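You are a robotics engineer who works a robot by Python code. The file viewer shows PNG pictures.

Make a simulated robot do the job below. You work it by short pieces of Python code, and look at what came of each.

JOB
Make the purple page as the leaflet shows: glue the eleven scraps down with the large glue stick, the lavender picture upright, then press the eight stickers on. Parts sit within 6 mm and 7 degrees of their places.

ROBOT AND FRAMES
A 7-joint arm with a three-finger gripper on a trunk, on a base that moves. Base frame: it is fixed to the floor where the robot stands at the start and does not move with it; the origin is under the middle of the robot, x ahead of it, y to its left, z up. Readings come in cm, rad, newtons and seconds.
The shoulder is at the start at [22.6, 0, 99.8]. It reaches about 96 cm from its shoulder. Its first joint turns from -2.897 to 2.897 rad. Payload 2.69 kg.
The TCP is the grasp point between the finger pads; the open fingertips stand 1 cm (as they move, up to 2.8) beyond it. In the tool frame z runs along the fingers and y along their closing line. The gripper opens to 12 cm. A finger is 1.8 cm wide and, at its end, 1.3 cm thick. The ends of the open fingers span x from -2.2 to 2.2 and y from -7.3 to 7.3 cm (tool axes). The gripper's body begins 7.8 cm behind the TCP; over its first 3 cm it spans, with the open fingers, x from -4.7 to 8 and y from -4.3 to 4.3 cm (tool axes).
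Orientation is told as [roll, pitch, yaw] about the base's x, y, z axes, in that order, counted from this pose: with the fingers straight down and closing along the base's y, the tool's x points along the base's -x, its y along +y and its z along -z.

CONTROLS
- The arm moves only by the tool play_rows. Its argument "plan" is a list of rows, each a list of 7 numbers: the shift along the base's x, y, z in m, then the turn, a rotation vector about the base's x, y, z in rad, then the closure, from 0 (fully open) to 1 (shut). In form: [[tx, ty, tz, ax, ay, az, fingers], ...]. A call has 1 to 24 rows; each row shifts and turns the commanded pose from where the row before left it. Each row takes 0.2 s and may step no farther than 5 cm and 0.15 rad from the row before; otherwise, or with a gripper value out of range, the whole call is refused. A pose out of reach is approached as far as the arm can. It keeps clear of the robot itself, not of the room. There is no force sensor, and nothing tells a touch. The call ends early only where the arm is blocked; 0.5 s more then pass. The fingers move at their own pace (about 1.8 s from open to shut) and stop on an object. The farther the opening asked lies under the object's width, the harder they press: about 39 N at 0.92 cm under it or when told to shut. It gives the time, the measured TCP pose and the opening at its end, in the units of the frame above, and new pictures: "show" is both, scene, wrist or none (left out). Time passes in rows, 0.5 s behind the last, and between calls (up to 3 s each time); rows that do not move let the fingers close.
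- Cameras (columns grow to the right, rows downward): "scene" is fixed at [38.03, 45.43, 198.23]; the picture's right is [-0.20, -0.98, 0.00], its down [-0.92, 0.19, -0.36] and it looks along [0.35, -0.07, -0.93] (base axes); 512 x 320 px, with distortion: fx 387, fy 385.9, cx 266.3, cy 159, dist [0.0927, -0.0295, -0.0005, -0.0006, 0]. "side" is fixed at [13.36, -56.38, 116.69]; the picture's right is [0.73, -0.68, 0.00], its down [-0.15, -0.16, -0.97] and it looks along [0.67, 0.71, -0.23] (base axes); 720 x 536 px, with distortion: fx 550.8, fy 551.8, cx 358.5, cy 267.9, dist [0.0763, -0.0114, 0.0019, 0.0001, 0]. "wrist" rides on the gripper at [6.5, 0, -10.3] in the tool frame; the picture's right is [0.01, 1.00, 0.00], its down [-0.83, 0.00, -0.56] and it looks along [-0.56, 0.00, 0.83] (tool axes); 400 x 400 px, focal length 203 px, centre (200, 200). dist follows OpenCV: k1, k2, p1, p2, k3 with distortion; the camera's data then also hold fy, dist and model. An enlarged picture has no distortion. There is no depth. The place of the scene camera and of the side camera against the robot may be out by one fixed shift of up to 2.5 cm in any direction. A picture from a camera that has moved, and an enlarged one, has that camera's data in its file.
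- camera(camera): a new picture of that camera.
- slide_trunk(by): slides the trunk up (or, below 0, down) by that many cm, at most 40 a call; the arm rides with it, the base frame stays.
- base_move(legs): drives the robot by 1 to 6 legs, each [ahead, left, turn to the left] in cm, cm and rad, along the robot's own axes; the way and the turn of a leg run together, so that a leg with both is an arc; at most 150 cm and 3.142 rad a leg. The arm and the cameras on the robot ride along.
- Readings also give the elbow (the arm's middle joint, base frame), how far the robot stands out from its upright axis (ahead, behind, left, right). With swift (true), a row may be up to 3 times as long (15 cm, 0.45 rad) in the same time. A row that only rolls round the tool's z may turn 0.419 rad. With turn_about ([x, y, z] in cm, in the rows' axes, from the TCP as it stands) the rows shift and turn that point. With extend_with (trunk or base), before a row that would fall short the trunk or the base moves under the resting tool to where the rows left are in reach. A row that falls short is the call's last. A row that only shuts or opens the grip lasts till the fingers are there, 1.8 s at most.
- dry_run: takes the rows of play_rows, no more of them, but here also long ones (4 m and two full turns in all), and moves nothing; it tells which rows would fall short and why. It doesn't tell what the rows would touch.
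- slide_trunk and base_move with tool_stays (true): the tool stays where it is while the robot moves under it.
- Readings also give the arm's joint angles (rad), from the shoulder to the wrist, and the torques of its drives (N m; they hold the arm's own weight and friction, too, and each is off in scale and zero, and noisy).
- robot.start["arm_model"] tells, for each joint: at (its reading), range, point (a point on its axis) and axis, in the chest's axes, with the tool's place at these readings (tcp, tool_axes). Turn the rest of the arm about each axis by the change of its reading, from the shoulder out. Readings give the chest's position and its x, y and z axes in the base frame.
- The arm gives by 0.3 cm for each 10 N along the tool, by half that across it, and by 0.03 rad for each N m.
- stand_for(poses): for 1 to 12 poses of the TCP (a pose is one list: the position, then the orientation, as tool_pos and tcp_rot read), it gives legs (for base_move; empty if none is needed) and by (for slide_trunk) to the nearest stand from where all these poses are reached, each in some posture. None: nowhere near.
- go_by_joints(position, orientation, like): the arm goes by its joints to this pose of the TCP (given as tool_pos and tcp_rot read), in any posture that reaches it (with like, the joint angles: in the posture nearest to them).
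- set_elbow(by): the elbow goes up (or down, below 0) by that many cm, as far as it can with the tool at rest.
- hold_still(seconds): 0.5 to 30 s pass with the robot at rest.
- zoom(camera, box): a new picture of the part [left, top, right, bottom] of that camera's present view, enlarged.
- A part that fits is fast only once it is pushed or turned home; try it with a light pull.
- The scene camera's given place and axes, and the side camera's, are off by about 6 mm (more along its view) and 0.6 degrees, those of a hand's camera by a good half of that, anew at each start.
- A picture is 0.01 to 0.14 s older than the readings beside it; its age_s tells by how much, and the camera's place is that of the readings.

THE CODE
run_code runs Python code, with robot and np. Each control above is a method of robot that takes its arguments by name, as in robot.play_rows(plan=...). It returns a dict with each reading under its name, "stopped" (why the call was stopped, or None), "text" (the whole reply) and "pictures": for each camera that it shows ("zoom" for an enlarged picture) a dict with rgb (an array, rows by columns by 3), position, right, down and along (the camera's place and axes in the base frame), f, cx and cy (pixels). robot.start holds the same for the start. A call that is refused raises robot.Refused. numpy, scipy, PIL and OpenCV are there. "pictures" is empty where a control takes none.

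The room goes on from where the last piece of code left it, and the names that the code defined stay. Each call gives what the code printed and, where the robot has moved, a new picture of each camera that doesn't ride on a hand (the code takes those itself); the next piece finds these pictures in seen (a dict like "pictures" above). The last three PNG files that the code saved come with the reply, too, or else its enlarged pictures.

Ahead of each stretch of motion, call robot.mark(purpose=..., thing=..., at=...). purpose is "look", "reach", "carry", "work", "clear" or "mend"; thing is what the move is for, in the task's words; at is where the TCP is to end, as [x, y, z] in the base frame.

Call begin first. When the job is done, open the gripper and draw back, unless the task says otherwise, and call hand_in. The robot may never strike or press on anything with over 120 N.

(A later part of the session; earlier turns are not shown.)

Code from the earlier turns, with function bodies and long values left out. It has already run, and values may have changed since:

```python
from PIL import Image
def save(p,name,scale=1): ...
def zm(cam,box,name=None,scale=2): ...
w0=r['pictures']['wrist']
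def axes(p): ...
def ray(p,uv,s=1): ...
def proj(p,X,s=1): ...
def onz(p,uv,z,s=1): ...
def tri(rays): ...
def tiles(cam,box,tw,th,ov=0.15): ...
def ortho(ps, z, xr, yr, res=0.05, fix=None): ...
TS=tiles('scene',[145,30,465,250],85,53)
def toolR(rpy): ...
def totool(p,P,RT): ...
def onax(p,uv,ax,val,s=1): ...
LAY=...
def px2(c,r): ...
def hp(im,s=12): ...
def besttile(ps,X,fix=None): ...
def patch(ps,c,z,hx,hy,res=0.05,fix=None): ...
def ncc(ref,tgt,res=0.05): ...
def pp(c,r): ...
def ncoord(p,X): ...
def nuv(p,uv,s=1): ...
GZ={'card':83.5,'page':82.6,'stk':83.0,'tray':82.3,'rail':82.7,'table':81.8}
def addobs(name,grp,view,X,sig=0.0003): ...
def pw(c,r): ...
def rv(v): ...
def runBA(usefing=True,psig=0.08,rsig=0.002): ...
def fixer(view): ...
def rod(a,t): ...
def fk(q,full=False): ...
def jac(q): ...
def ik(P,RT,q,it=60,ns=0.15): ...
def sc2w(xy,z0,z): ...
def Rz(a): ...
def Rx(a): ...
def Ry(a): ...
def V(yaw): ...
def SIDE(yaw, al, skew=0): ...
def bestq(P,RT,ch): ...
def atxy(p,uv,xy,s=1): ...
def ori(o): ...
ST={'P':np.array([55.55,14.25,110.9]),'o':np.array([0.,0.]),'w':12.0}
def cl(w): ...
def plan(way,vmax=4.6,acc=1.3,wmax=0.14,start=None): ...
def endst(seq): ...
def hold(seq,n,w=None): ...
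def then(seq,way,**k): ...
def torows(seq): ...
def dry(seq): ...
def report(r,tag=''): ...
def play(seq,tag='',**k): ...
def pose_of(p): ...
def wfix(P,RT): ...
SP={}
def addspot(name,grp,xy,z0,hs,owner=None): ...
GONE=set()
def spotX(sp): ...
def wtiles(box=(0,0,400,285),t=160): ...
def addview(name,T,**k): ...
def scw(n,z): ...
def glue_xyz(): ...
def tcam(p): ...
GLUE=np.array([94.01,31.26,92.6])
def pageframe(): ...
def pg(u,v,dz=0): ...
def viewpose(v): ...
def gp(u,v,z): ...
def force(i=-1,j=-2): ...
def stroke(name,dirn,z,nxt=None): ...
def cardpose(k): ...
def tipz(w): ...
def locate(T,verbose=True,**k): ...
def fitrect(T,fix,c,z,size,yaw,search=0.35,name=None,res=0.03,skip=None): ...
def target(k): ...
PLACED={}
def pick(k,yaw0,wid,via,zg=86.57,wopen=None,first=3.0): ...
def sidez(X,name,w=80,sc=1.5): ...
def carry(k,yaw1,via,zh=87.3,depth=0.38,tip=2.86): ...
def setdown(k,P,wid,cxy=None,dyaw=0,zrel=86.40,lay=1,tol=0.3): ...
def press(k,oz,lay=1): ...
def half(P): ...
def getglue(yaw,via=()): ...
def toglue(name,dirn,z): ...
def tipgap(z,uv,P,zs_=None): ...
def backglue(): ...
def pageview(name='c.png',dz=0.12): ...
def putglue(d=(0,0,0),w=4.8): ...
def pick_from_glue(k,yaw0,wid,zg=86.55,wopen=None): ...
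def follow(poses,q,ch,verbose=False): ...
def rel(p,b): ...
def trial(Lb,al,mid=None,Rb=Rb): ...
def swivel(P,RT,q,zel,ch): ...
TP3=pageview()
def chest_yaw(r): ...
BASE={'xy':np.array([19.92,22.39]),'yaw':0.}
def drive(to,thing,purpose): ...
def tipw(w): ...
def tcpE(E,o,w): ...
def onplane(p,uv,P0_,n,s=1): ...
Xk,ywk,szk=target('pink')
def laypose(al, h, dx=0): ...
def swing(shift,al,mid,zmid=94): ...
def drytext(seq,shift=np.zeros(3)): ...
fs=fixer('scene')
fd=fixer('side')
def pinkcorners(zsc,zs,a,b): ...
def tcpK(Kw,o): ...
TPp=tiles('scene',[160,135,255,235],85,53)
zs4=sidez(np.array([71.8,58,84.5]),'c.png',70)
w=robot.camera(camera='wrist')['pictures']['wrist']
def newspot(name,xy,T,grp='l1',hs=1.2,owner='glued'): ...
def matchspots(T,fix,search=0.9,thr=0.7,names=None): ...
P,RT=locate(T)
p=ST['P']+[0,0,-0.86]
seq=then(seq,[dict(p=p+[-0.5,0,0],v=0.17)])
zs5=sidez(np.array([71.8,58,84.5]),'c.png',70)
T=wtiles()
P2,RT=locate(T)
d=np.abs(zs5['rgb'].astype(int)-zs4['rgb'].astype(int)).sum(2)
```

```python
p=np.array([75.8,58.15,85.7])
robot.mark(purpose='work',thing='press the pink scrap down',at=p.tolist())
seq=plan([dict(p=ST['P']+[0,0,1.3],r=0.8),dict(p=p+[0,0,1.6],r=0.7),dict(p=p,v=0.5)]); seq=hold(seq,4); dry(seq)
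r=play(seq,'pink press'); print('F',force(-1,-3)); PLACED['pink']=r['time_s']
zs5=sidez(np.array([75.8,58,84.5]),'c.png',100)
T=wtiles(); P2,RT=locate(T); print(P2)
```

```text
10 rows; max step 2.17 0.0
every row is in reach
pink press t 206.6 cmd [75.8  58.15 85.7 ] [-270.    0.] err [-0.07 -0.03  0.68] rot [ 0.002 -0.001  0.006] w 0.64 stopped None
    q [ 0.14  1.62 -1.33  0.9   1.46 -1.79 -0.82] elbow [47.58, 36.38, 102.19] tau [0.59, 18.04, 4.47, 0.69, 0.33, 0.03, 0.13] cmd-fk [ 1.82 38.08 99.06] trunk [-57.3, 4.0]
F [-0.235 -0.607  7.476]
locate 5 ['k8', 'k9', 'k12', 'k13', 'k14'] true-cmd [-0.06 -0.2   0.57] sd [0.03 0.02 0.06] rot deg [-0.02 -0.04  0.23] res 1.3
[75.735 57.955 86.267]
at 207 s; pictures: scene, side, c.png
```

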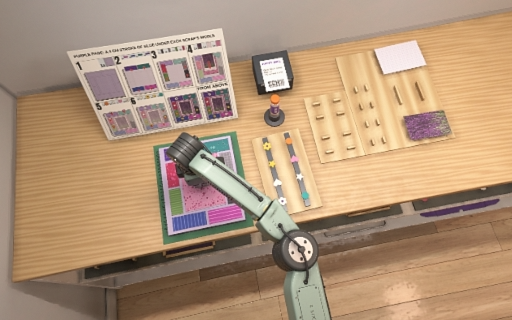

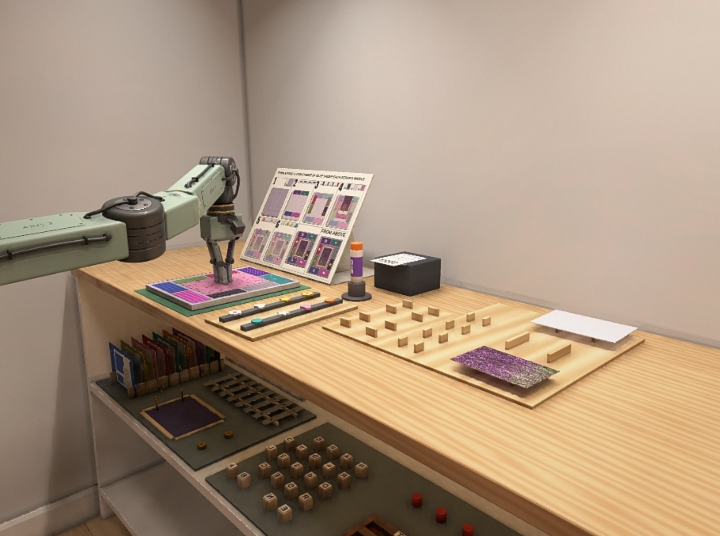

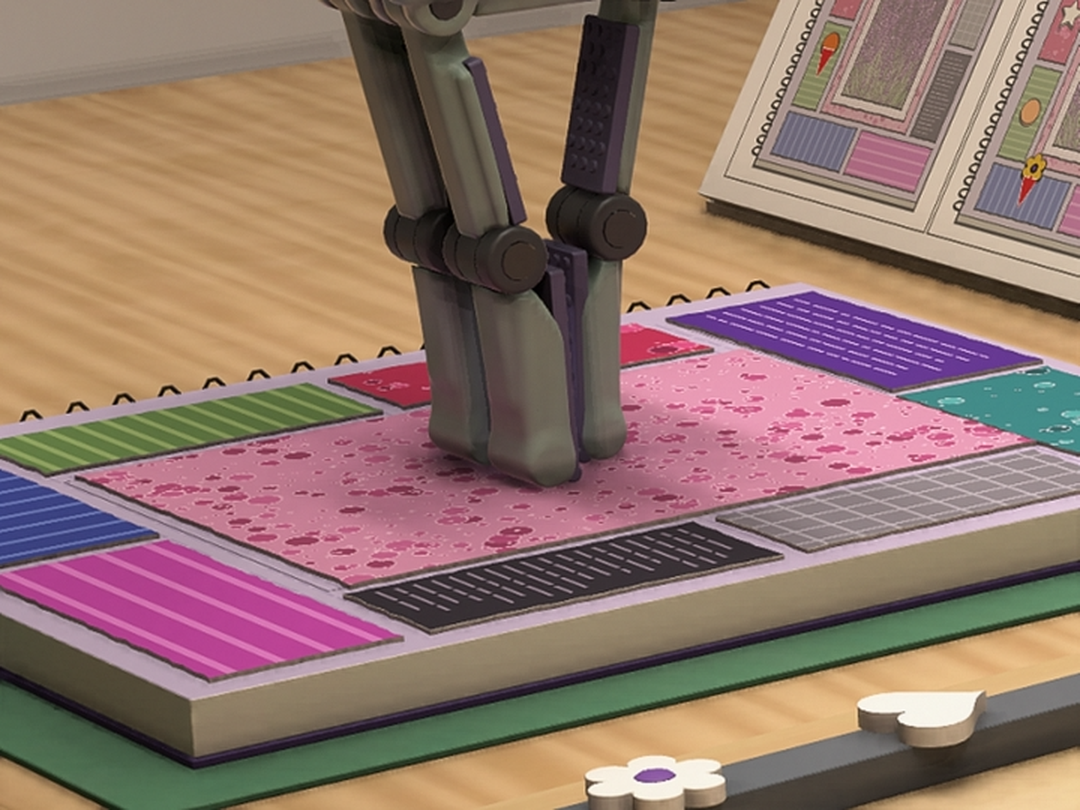

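```python
M2=np.array([22.,13.]); shift=np.r_[M2-BASE['xy'],0]
p=GLUE+[0,0,7.5]-shift
seq=plan([dict(p=ST['P']+[0,0,7],r=6),dict(p=p,w0=4.8)])
Xw,yww=cardpose('white'); Xl,ywl=cardpose('lav')
ext=[(GLUE,(-270,0)),(GLUE+[0,0,6],(-270,0)),(Xk+[0,0,9],(-270,0)),(GLUE+[0,0,7.5],(-270,0)),(Xw+[0,0,7],(-268,0)),(Xw+[0,0,1.2],(-268,0)),(Xw+[0,0,7],(-268,0)),([80,25,91],(-315,0)),(Xk+[0,0,2],(-360,0)),(GLUE+[0,0,7.5],(-360,0)),(Xl+[0,0,2],(-272,0))]
ext=[(np.array(a,float)-shift,np.array(o,float),4.8) for a,o in ext]
print(len(seq),drytext(seq+ext))
robot.mark(purpose='clear',thing='pink scrap',at=p.tolist())
r=play(seq,'up')
assert r['elbow'][2]>100
r=drive(M2,'large glue stick','reach')
T=wtiles(); w=robot.camera(camera='wrist')['pictures']['wrist']; save(w,'a.png',2)
P,RT=locate(T)
zg2=zm('wrist',[140,100,260,220],'b.png',2)
```

```text
8 every row is in reach
up t 208.6 cmd [ 60.99  56.36 100.1 ] [-270.    0.] err [-0.1  -0.09  0.26] rot [ 0.002 -0.003  0.007] w 4.78 stopped None
    q [ 0.44  1.9  -1.28  1.49  1.89 -1.87 -0.44] elbow [43.58, 26.98, 112.07] tau [0.79, 16.72, 8.1, -2.14, 0.1, -0.03, 0.03] cmd-fk [ 1.89 38.07 99.37] trunk [-57.3, 4.0]
time_s: 211.2
tool_pos: [93.9, 30.99, 100.41]
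tcp_rot: [0.002, -0.003, 1.575]
gripper_width: 4.78
joint angles: [0.442, 1.895, -1.278, 1.487, 1.888, -1.873, -0.438]
joint torques: [1.18, 17.49, 8.19, -2.08, -0.04, 0.11, 0.12]
elbow: [76.51, 1.28, 112.07]
trunk travel left (down, up): [-57.3, 4.0]
robot x, y, heading: [22.0, 12.99, -0.011]
stands out: [76.5, 30.6, 30.6, 30.6]
chest position: [34.69, 13.22, 99.48]
chest axes: [[1.0, -0.0084, 0.0003], [0.0084, 1.0, -0.0003], [-0.0003, 0.0003, 1.0]]
moved tool [ 33.031 -25.283   0.094] chest [ 33.1  -25.08  -0.1 ] yaw -0.2520913328224356
base t 211.2 cmd [ 94.02  31.07 100.1 ] [-270.3    0. ] err [-0.12 -0.08  0.31] rot [0.003 0.002 0.009] w 4.78 stopped None
    q [ 0.44  1.9  -1.28  1.49  1.89 -1.87 -0.44] elbow [76.51, 1.28, 112.07] tau [1.18, 17.49, 8.19, -2.08, -0.04, 0.11, 0.12] cmd-fk [34.87 12.87 99.39] trunk [-57.3, 4.0]
locate 6 ['k0', 'g0', 'g1', 'g3', 'g7', 'g8'] true-cmd [-0.07 -0.29  0.25] sd [0.07 0.06 0.07] rot deg [ 0.09 -0.03  0.37] res 0.8
at 211 s; pictures: scene, side, a.png, b.png
```

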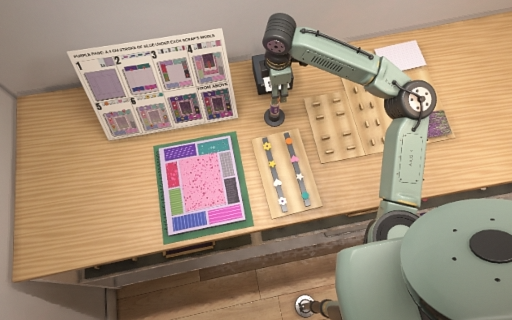

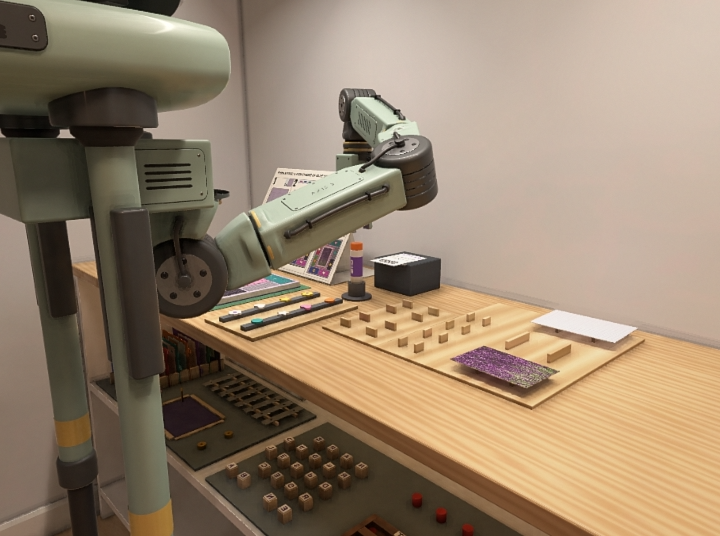

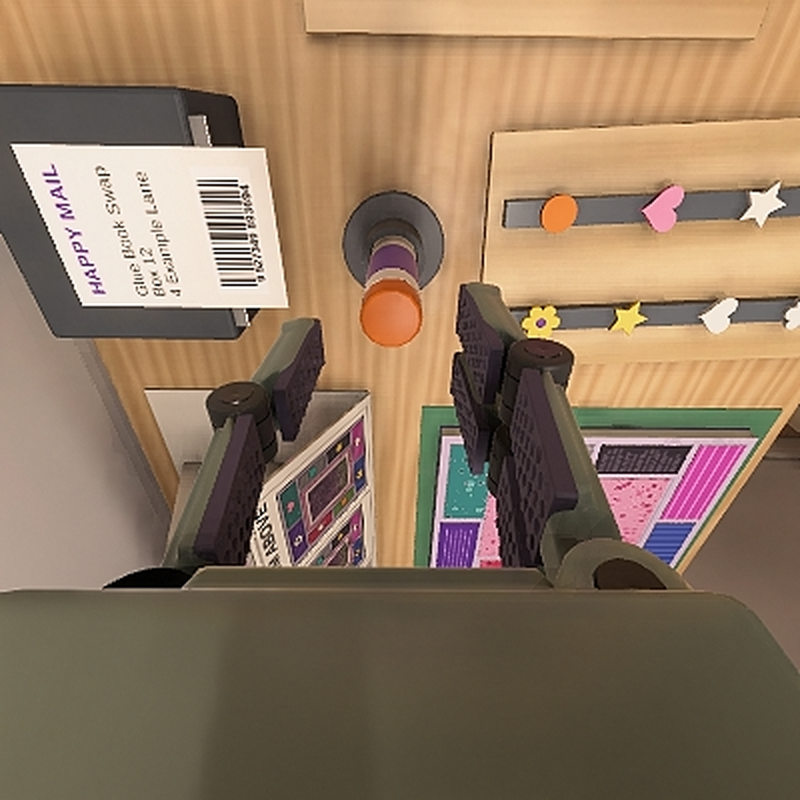

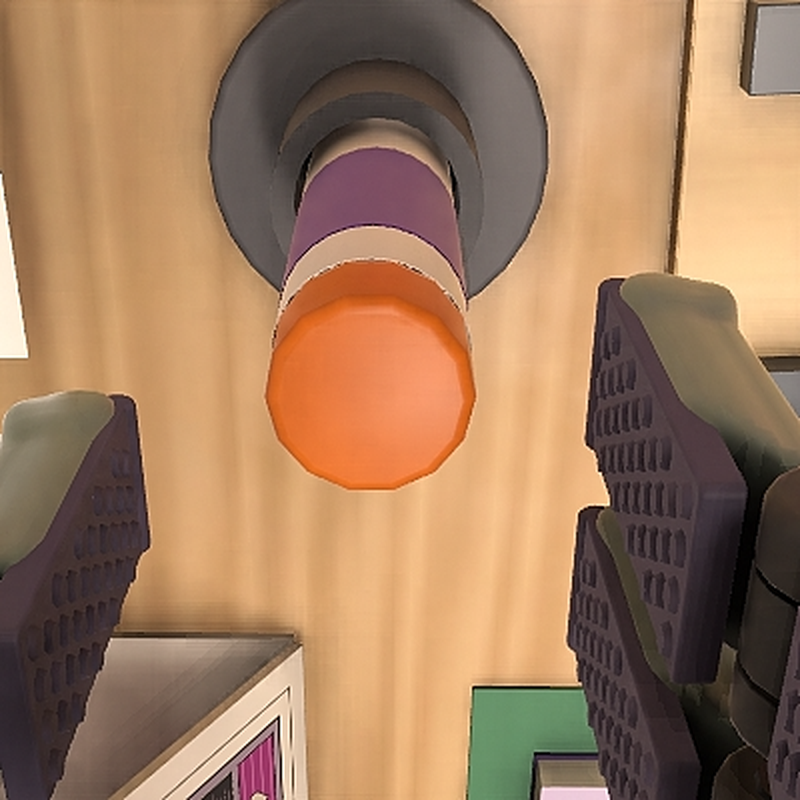

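```python
print('stick by wrist',onz(wfix(P,RT)(zg2),(371,395),94.2,2),'tool',P)
ST['P']=ST['P']+[-0.03,-0.27,0.15]; ST['o']=ST['o']+[0.3,0]
robot.mark(purpose='reach',thing='large glue stick',at=GLUE.tolist())
seq=plan([dict(p=GLUE+[-0.04,0,5.2],r=1,o=(-270,0),v=1.5),dict(p=GLUE+[-0.04,0,0],v=2.5)]); seq=hold(seq,1); seq=hold(seq,1,1.8)
r=play(seq,'glue grip'); assert 2.6<r['gripper_width']<2.9
LAY['white']=(11.8,14-0.2,10.4,15); LAY['lav']=(11.8,14-0.17,8.5,13.2)   # between the page's place and the pink scrap as it lies
r=toglue('white',(0,1),92.8)
T=wtiles(); P,RT=locate(T)
zs=sidez(ST['P']-[0,0,7],'c.png')
zw=zm('wrist',[140,70,260,190],'b.png',2)
```

```text
stick by wrist [93.916 31.289 94.2  ] tool [ 93.947  30.786 100.349]
glue grip t 213.5 cmd [93.97 31.26 92.6 ] [-270.    0.] err [-0.02  0.12 -0.03] rot [ 0.001 -0.001  0.003] w 2.75 stopped None
    q [ 0.46  1.78 -1.35  1.61  1.8  -1.77 -0.39] elbow [77.41, 0.09, 108.08] tau [1.02, 17.24, 9.01, -1.27, 0.05, 0.04, 0.14] cmd-fk [34.94 12.49 99.73] trunk [-57.3, 4.0]
13 rows; max step 4.51 0.0
every row is in reach
glue over page t 216.5 cmd [78.13 57.94 93.7 ] [-270.    0.] err [0.11 0.26 0.28] rot [ 0.004 -0.001  0.001] w 2.75 stopped None
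    q [-0.18  1.88 -1.45  1.44  1.87 -1.72  0.08] elbow [77.98, 22.18, 110.84] tau [1.63, 18.35, 9.04, -2.29, 0.03, 0.07, 0.0] cmd-fk [35.11 12.65 99.32] trunk [-57.3, 4.0]
locate 12 ['k0', 'k2', 'k4', 'k8', 'k12', 'k13', 'k14', 'g0', 'g1', 'g3', 'g7', 'g8'] true-cmd [-0.01  0.03  0.15] sd [0.03 0.03 0.02] rot deg [ 0.04 -0.01  0.18] res 0.7
at 217 s; pictures: scene, side, c.png, b.png
```

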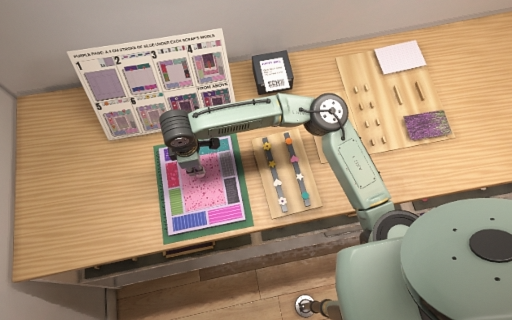

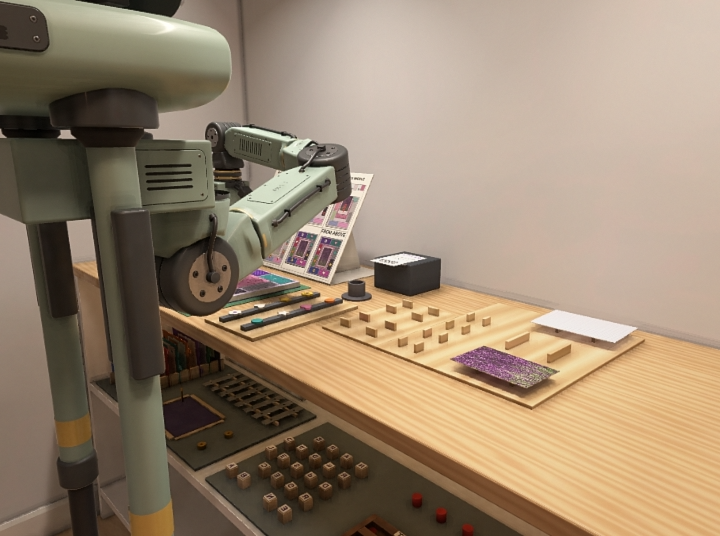

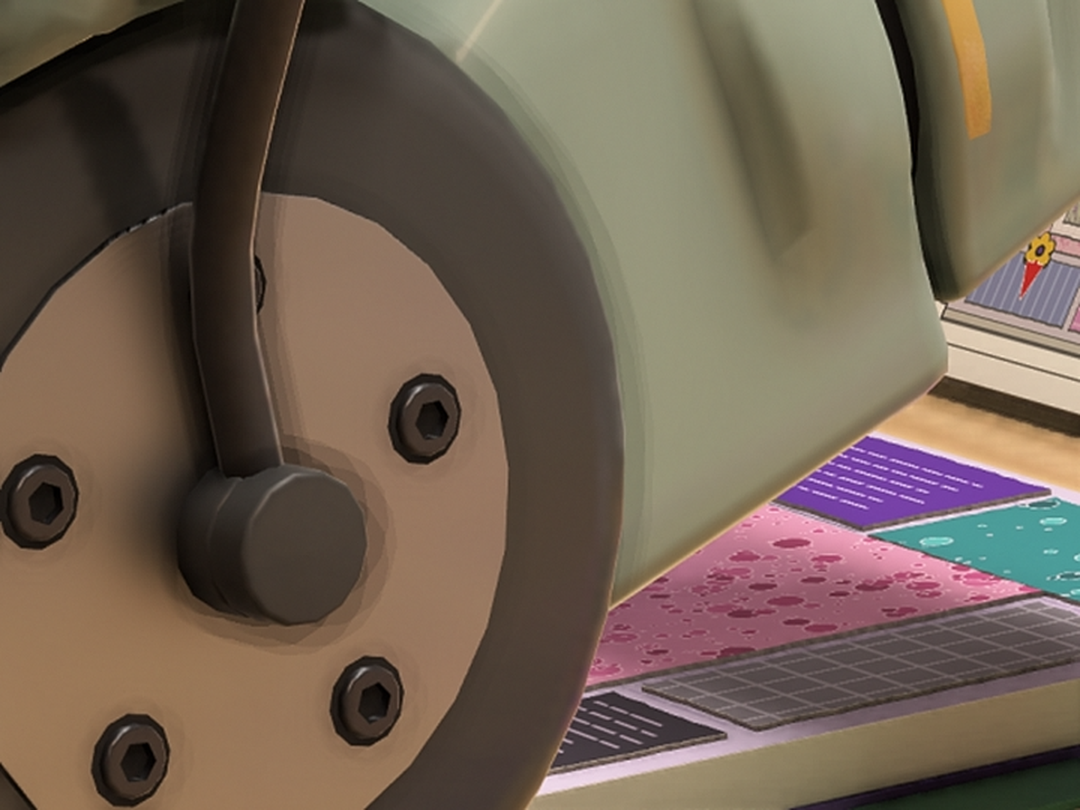

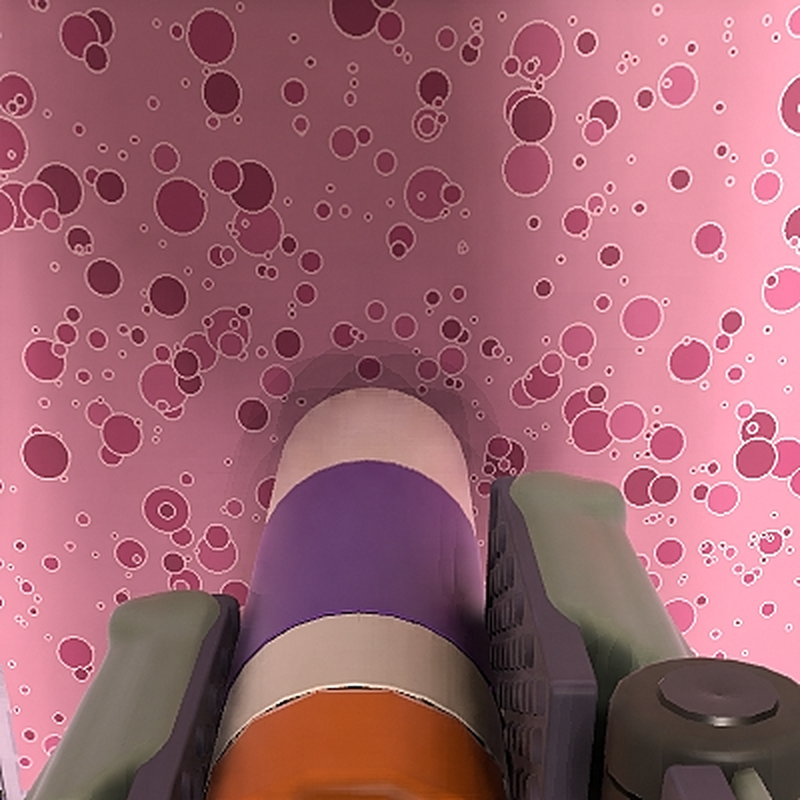

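```python
r=play(stroke('white',(0,1),92.62),'stroke white'); print(force())
backglue(); TP4=pageview()
print(fitrect(TP4,fs,Xk[:2]+[0.3,0],GZ['l1'],szk,ywk,search=0.3),Xk)
```

```text
stroke white t 218.8 cmd [73.53 57.94 92.62] [-270.    0.] err [0.13 0.24 0.51] rot [ 0.003 -0.009 -0.001] w 2.75 stopped None
    q [-0.18  1.89 -1.45  1.57  1.88 -1.68  0.21] elbow [77.74, 22.54, 111.3] tau [0.16, 14.83, 6.93, -1.63, 0.65, 0.21, 0.04] cmd-fk [35.01 12.61 99.25] trunk [-57.3, 4.0]
[ 2.479 -0.222  7.359]
over holder t 221.8 cmd [94.01 31.26 96.  ] [-270.    0.] err [0.01 0.15 0.  ] rot [0.003 0.    0.003] w 2.75 stopped None
    q [ 0.45  1.82 -1.31  1.56  1.82 -1.83 -0.4 ] elbow [77.75, 0.81, 109.85] tau [1.29, 17.31, 8.83, -1.91, 0.12, 0.07, 0.13] cmd-fk [34.81 12.51 99.73] trunk [-57.3, 4.0]
(array([76.033, 57.916]), np.float64(0.454876767641859), array([ 0.028, -0.048]), [27, 52, 66, 90]) [75.633 57.938 83.297]
at 222 s; pictures: scene, side, a.png, b.png, c.png
```

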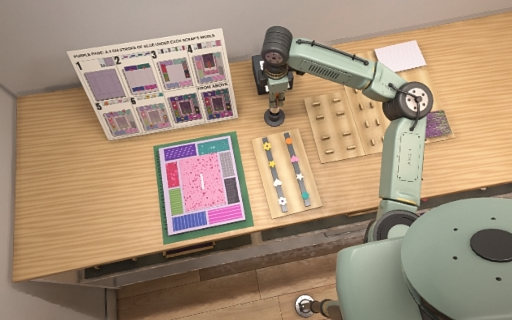

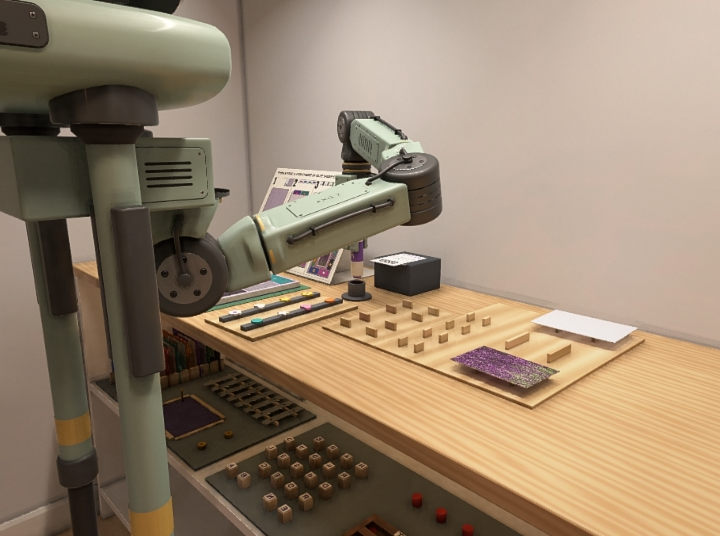

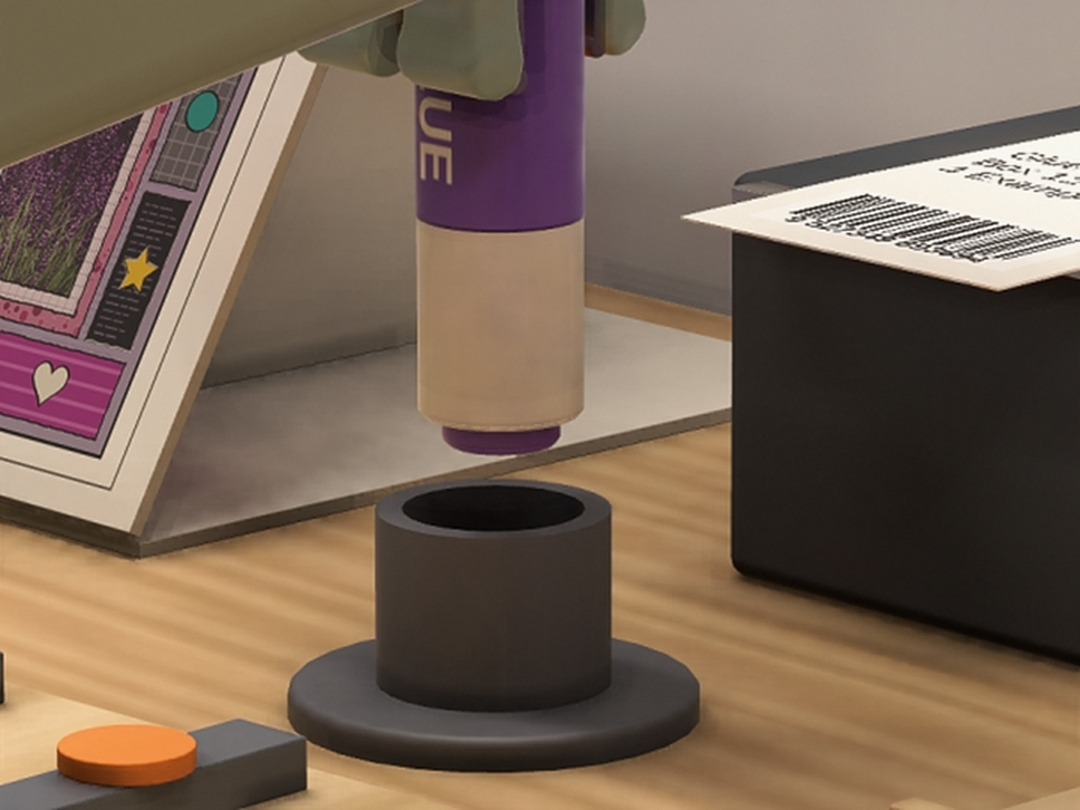

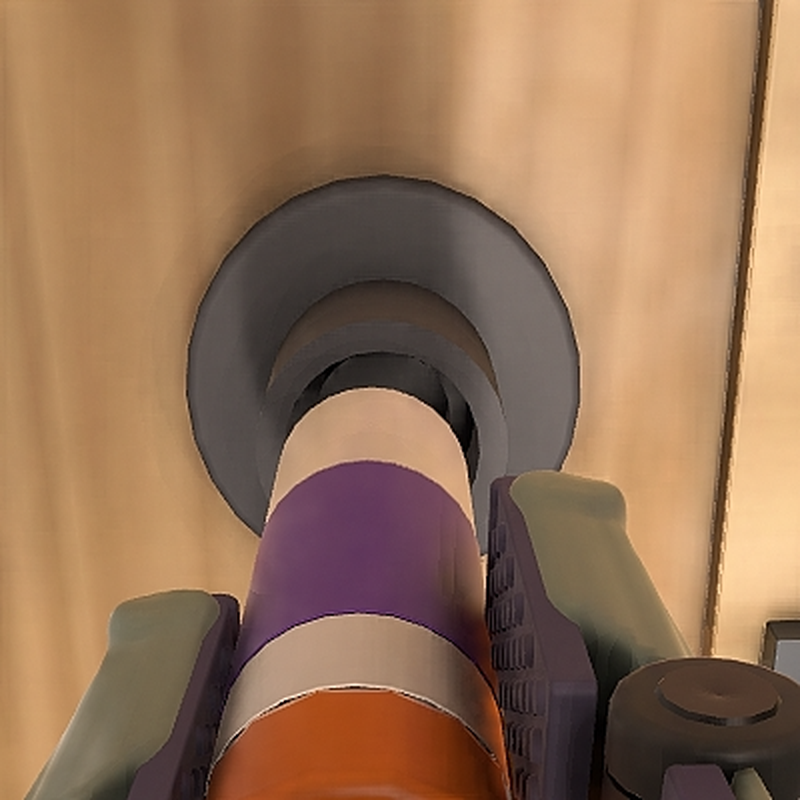

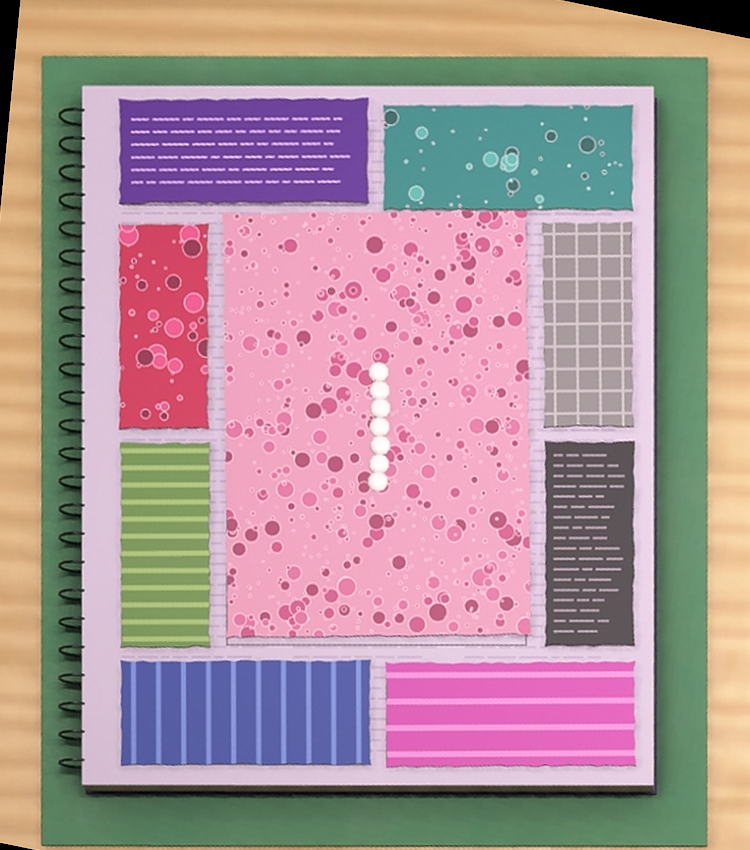

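```python
putglue((-0.19,-0.05,0.03))
Xw,yww=cardpose('white'); print(Xw,yww)
hov=Xw+[0,0,2.8]
seq=plan([dict(p=ST['P']+[0,0,8],r=2.7,o=ST['o']),dict(p=GLUE+[2.5,-9,7.5],r=4),dict(p=hov+[0,0,3.5],r=3,o=(yww-270,0),w0=11.4),dict(p=hov,v=2)]); dry(seq)
print('tip over stick',min([p[2]-2.9 for p,o,w in seq if 0.4<np.linalg.norm(p[:2]-GLUE[:2])<7.5]))
robot.mark(purpose='reach',thing='white scrap',at=hov.tolist())
r=play(seq,'white hover')
T=wtiles(); P,RT=locate(T)
print(fitrect(T,wfix(P,RT),Xw[:2],GZ['card'],(10.4,15),yww,name='b.png'),Xw)
zs=sidez(Xw+[0,0,1.5],'c.png',120)
```

```text
glue in t 223.5 cmd [93.82 31.21 92.68] [-270.    0.] err [0.06 0.15 0.15] rot [0.    0.    0.001] w 4.82 stopped None
    q [ 0.46  1.78 -1.35  1.61  1.8  -1.78 -0.39] elbow [77.37, 0.3, 107.95] tau [1.23, 17.77, 8.95, -1.59, 0.09, 0.07, 0.09] cmd-fk [34.83 12.52 99.57] trunk [-57.3, 4.0]
[106.433 -15.14   84.012] 2.0129465962516706
17 rows; max step 4.57 0.003
every row is in reach
tip over stick 97.47584444486041
white hover t 227.3 cmd [106.43 -15.14  86.81] [-268.    0.] err [-0.04  0.08  0.05] rot [ 0.005 -0.001  0.004] w 11.35 stopped None
    q [ 0.84  1.72 -1.52  0.84  1.66 -1.71 -1.61] elbow [70.9, -11.04, 104.98] tau [1.47, 23.07, 6.89, -0.22, -0.04, 0.1, 0.12] cmd-fk [34.53 12.27 99.3 ] trunk [-57.3, 4.0]
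locate 0 [] true-cmd [-0.05  0.    0.05] sd [0.15 0.15 0.15] rot deg [0. 0. 0.] res None
(array([106.388, -15.28 ]), np.float64(1.7715228390019209), array([-0.064, -0.107]), [70, 97, 66, 66]) [106.433 -15.14   84.012]
at 227 s; pictures: scene, side, b.png, c.png
```

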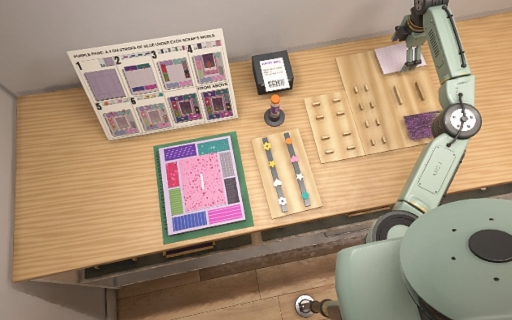

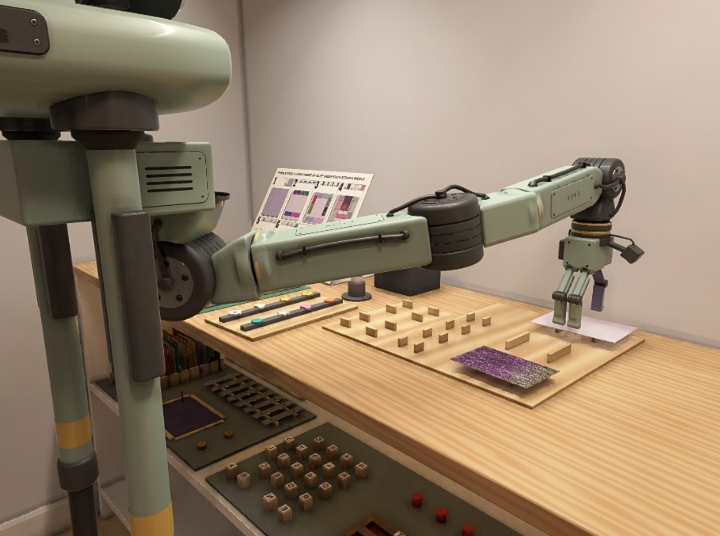

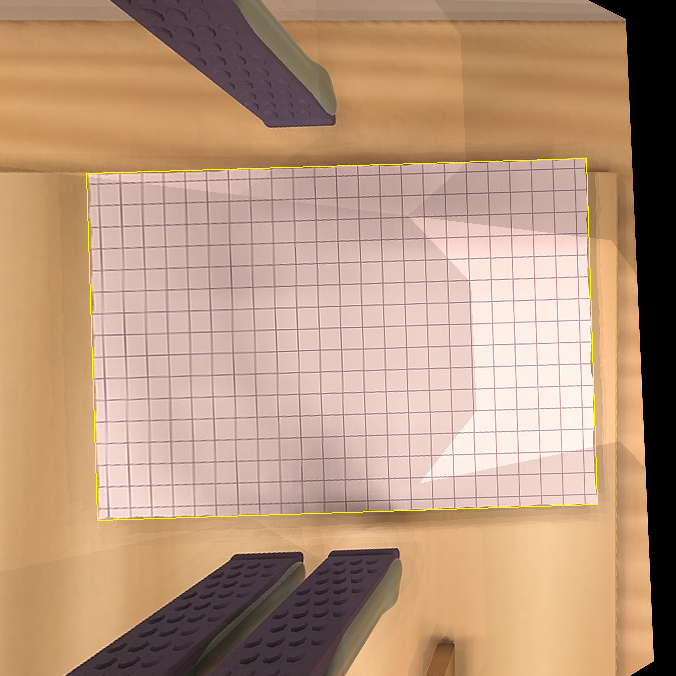

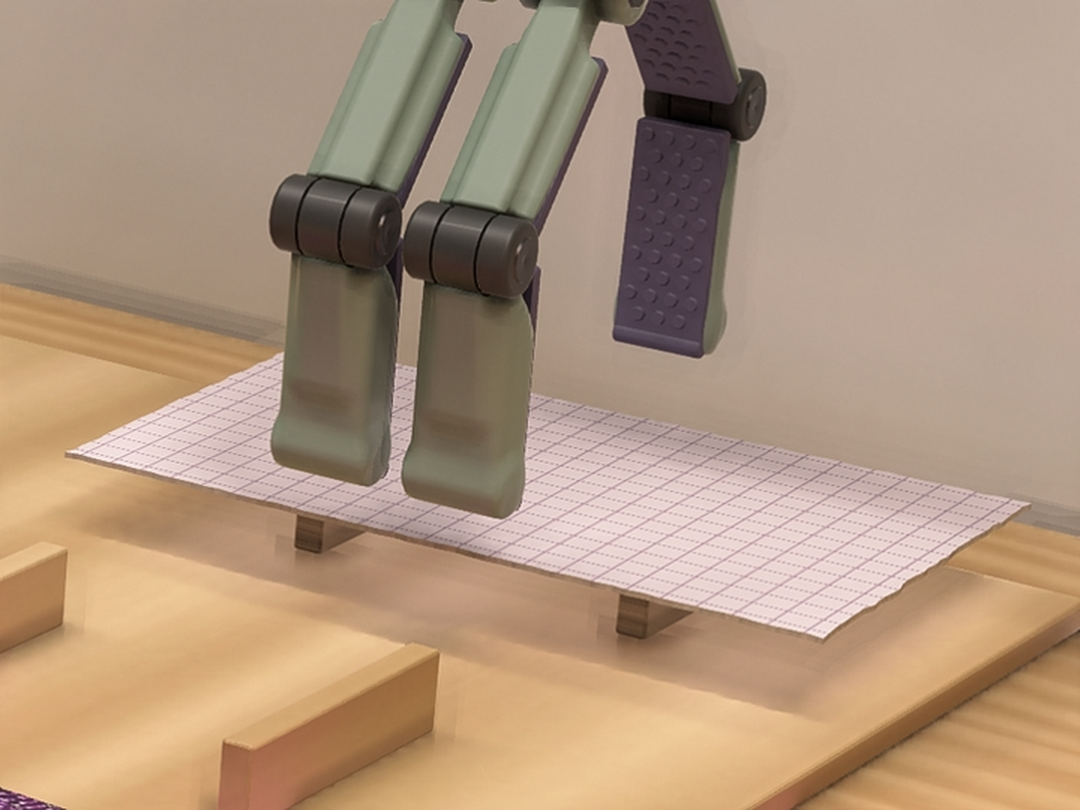

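```python
tz=[onax(fd(zs),uv,0,Xw[0]+5.68,1.5) for uv in[(613,341),(703,357)]]; print(tz)
tip=np.mean([t[2] for t in tz]); print('tip over card',tip-GZ['card'],'tip offset from cmd',ST['P'][2]-tip)
g=ST['P']+[0.0,-0.12,-(tip-0.37-(GZ['card']-0.42))]; print(g)
assert 85.2<g[2]<85.7
robot.mark(purpose='reach',thing='white scrap',at=g.tolist())
seq=plan([dict(p=g,v=0.8,o=ST['o']+[-0.2,0])]); seq=hold(seq,1); seq=hold(seq,1,9.85)
r=play(seq,'white grip')
zs=sidez(Xw+[0,0,1.0],'c.png',120)
zs=sidez(Xw+[-5.2,0,0.3],'b.png',50)
```

```text
[array([112.113, -13.878,  85.323]), array([112.113, -15.753,  85.408])]
tip over card 1.353835227783648 tip offset from cmd 1.446164772216349
[106.433 -15.26   85.408]
white grip t 228.8 cmd [106.43 -15.26  85.41] [-268.2    0. ] err [-0.    0.08  0.12] rot [ 0.003 -0.003  0.006] w 10.4 stopped None
    q [ 0.85  1.7  -1.52  0.85  1.64 -1.7  -1.61] elbow [70.72, -11.67, 104.58] tau [1.03, 23.76, 5.83, -0.4, 0.1, 0.08, 0.07] cmd-fk [34.5  12.36 99.11] trunk [-57.3, 4.0]
at 229 s; pictures: scene, side, c.png, b.png
```

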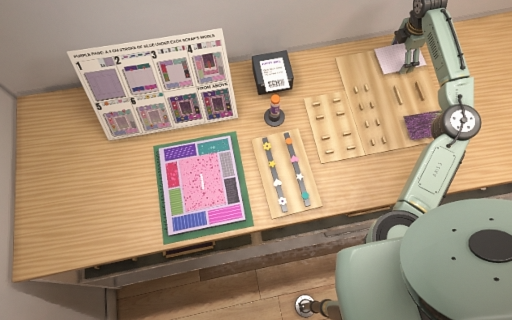

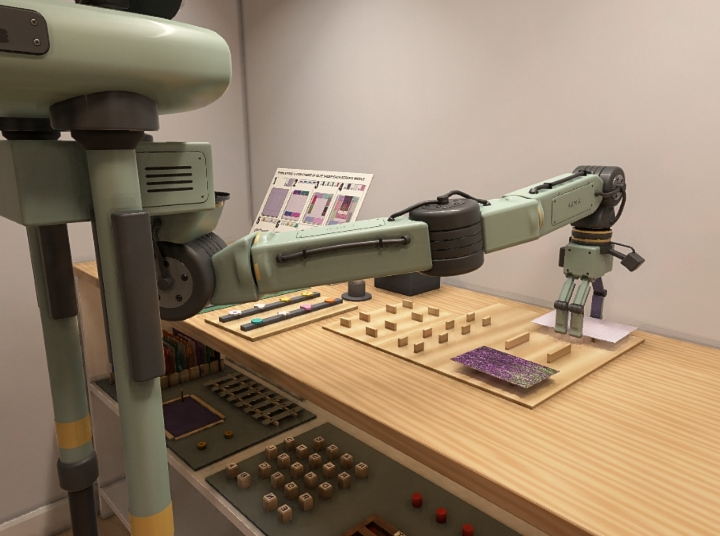

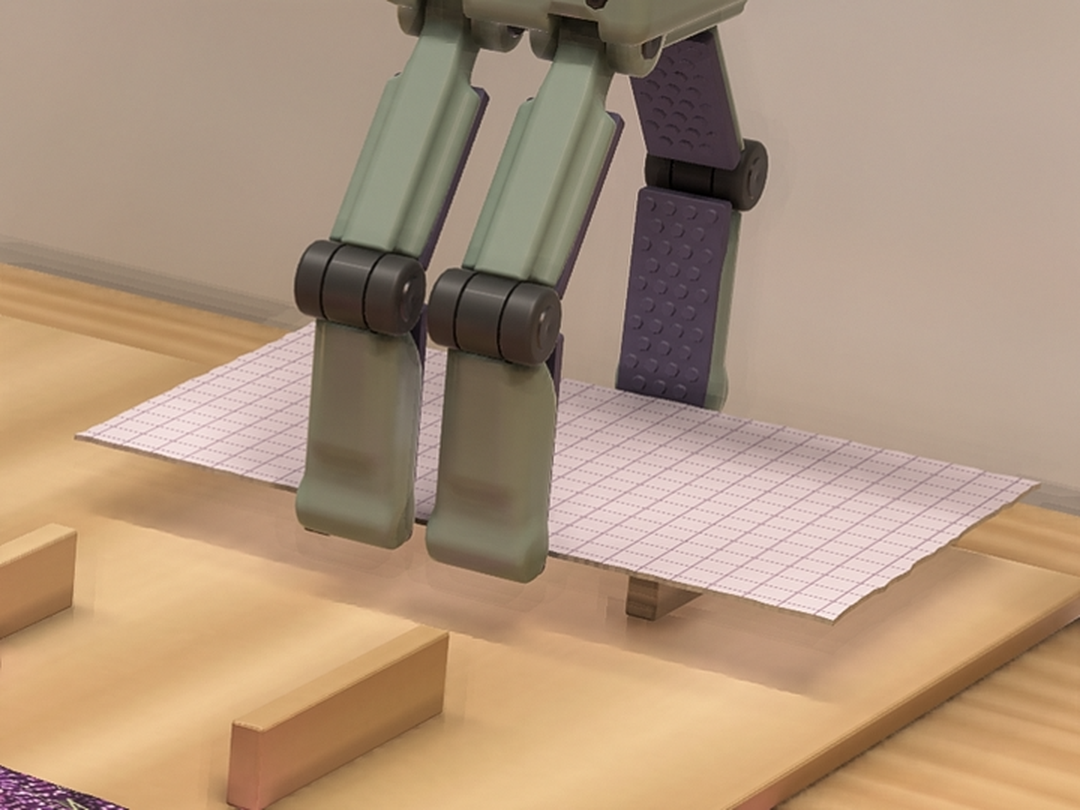

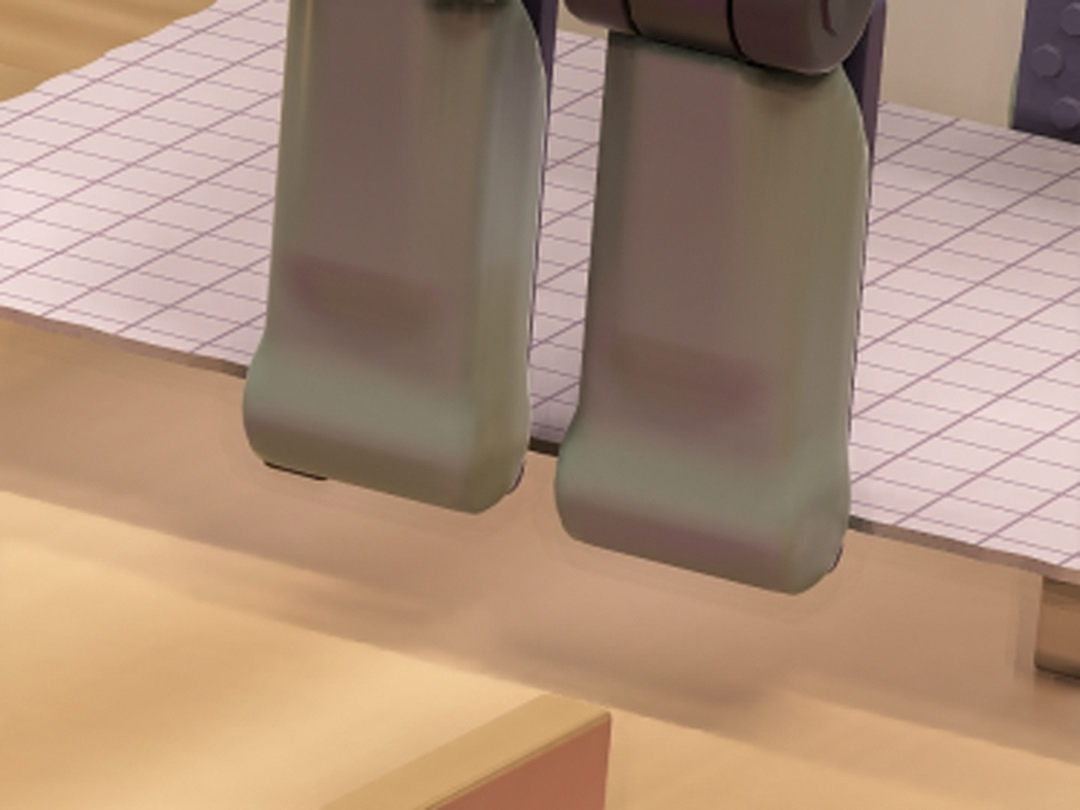

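```python
GONE.add('white')
P,RT,f,r=carry('white',-360,[[77,22,90.5]],zh=86.4,depth=0.45,tip=1.84)
w=robot.camera(camera='wrist')['pictures']['wrist']; save(w,'a.png',2)
```

```text
23 rows; max step 4.58 0.09
every row is in reach
clear of stick 17.1
white over t 233.8 cmd [75.83 57.94 86.4 ] [-360.    0.] err [-0.01  0.11  0.08] rot [ 0.002 -0.004  0.004] w 10.4 stopped None
    q [-0.16  1.83 -1.56  1.58  1.82 -1.58  1.74] elbow [78.39, 21.74, 108.69] tau [1.06, 17.24, 9.39, -2.22, 0.16, 0.13, 0.03] cmd-fk [35.09 12.73 99.56] trunk [-57.3, 4.0]
locate 5 ['g1', 'g2', 'g3', 'g4', 'g7'] true-cmd [-0.06  0.02  0.11] sd [0.02 0.03 0.03] rot deg [0.03 0.05 0.16] res 1.0
held at (array([75.789, 57.938]), np.float64(0.1568768086437239), array([-0.278, -0.167]), [65, 64, 77, 94]) target [75.833 57.938 83.297] tool [75.777 57.953 86.507]
at 234 s; pictures: scene, side, b.png, a.png
```

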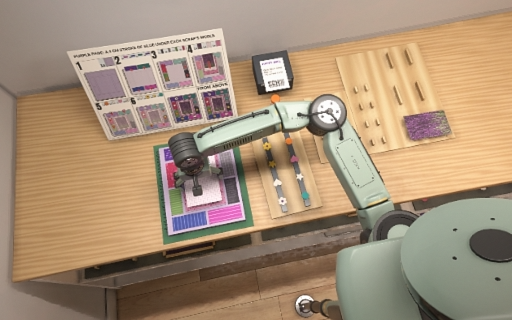

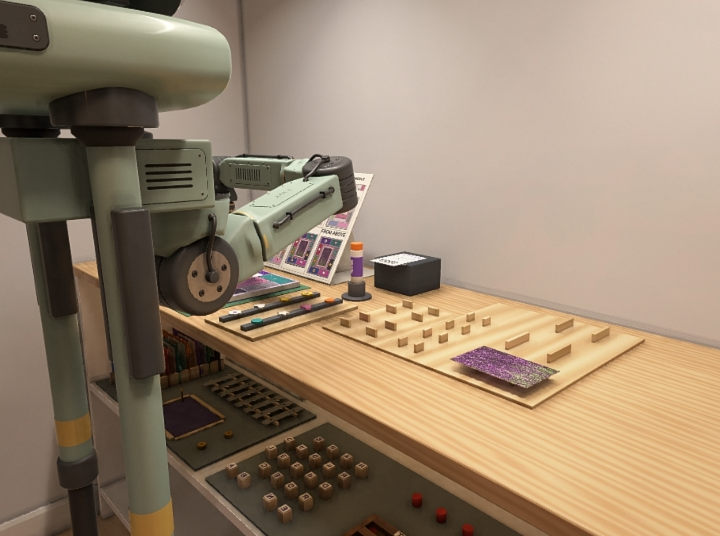

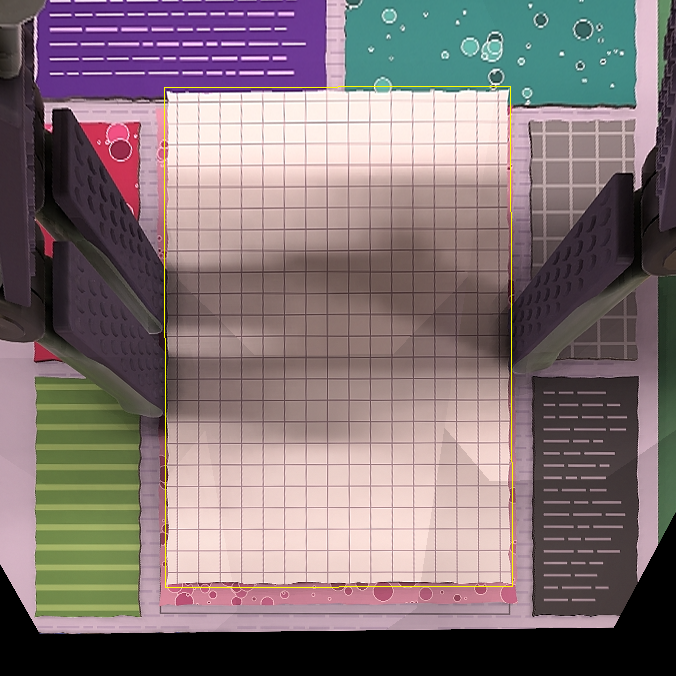

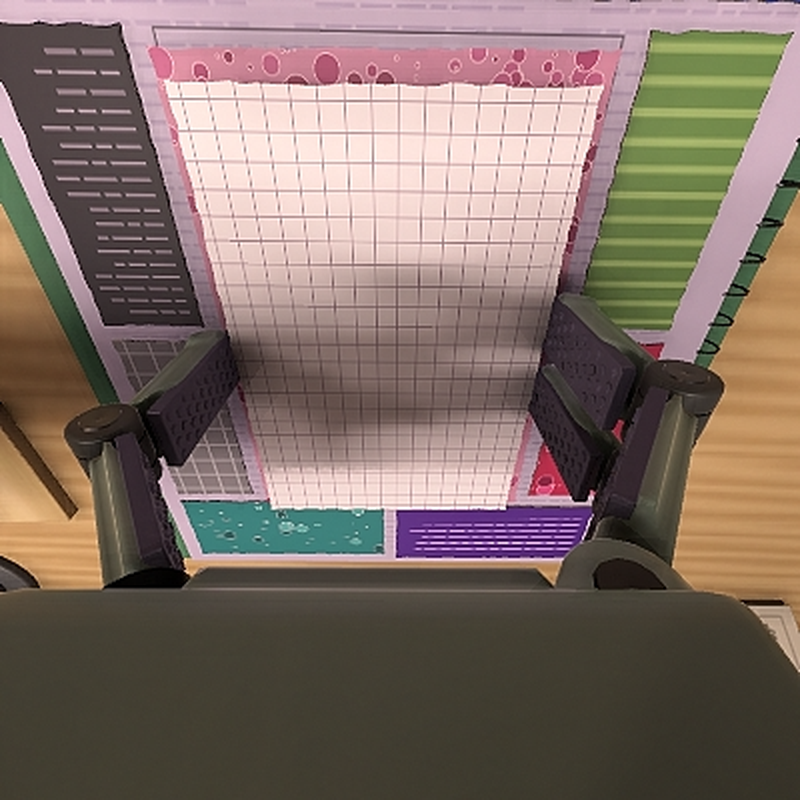

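```python
def setbig(k,P,wid,cxy,tip,lay,zpress):
    X,yw,sz=target(k); off=P-ST['P']
    p=ST['P']+np.r_[X[:2]-cxy,0]; p[2]=GZ['page']+0.12*(lay-1)+0.12+tip-off[2]
    robot.mark(purpose='carry',thing=k+' scrap',at=p.tolist())
    seq=plan([dict(p=p,v=0.6)]); seq=hold(seq,1); seq=hold(seq,1,wid+0.8)
    up=np.array([p[0],p[1],86.3+0.12*(lay-1)+0.7-off[2]])
    seq=then(seq,[dict(p=p+[0,0,0.7],v=0.8,w=0.6),dict(p=up,v=0.8)]); seq=hold(seq,1,0.6)
    r=play(seq,k+' down')
    T=wtiles(); P2,RT=locate(T)
    f=fitrect(T,wfix(P2,RT),X[:2],GZ['page']+0.12*lay,sz,yw,name='b.png',search=0.4); print('lies at',f,'off',f[0]-X[:2])
    assert np.linalg.norm(f[0]-X[:2])<0.3 and abs(f[1]-yw)<3,'look first'
    p=ST['P'].copy(); p[2]=zpress+0.12*(lay-1)-off[2]
    robot.mark(purpose='work',thing=f'press the {k} scrap down',at=p.tolist())
    seq=plan([dict(p=p,v=0.5)]); seq=hold(seq,4)
    r=play(seq,k+' press'); print('F',force()); PLACED[k]=r['time_s']
GONE.add('pinkpage')
setbig('white',P,10.4,np.array([75.85,57.94]),1.86,2,85.55)
```

```text
white down t 236.1 cmd [75.82 57.94 87.01] [-360.    0.] err [-0.04  0.05  0.21] rot [ 0.001 -0.002  0.001] w 3.54 stopped None
    q [-0.16  1.84 -1.55  1.58  1.83 -1.58  1.74] elbow [78.28, 21.91, 109.51] tau [1.19, 17.47, 9.04, -2.06, 0.06, 0.09, 0.07] cmd-fk [35.1 12.7 99.6] trunk [-57.3, 4.0]
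locate 6 ['g0', 'g6', 'g7', 'g8', 'g9', 'g10'] true-cmd [-0.07  0.    0.07] sd [0.02 0.02 0.02] rot deg [0.12 0.04 0.02] res 0.6
lies at (array([75.822, 57.999]), np.float64(0.16204236035020142), array([-0.077, -0.052]), [66, 24, 73, 65]) off [-0.011  0.062]
white press t 237.8 cmd [75.82 57.94 85.56] [-360.    0.] err [0.   0.18 0.88] rot [ 0.003 -0.004  0.002] w 0.59 stopped None
    q [-0.17  1.82 -1.56  1.58  1.82 -1.58  1.74] elbow [78.72, 22.26, 108.86] tau [0.19, 12.01, 3.98, -1.26, -0.09, 1.12, 0.11] cmd-fk [35.13 12.66 98.88] trunk [-57.3, 4.0]
F [-0.086 -4.364 15.046]
at 238 s; pictures: scene, side, b.png
```

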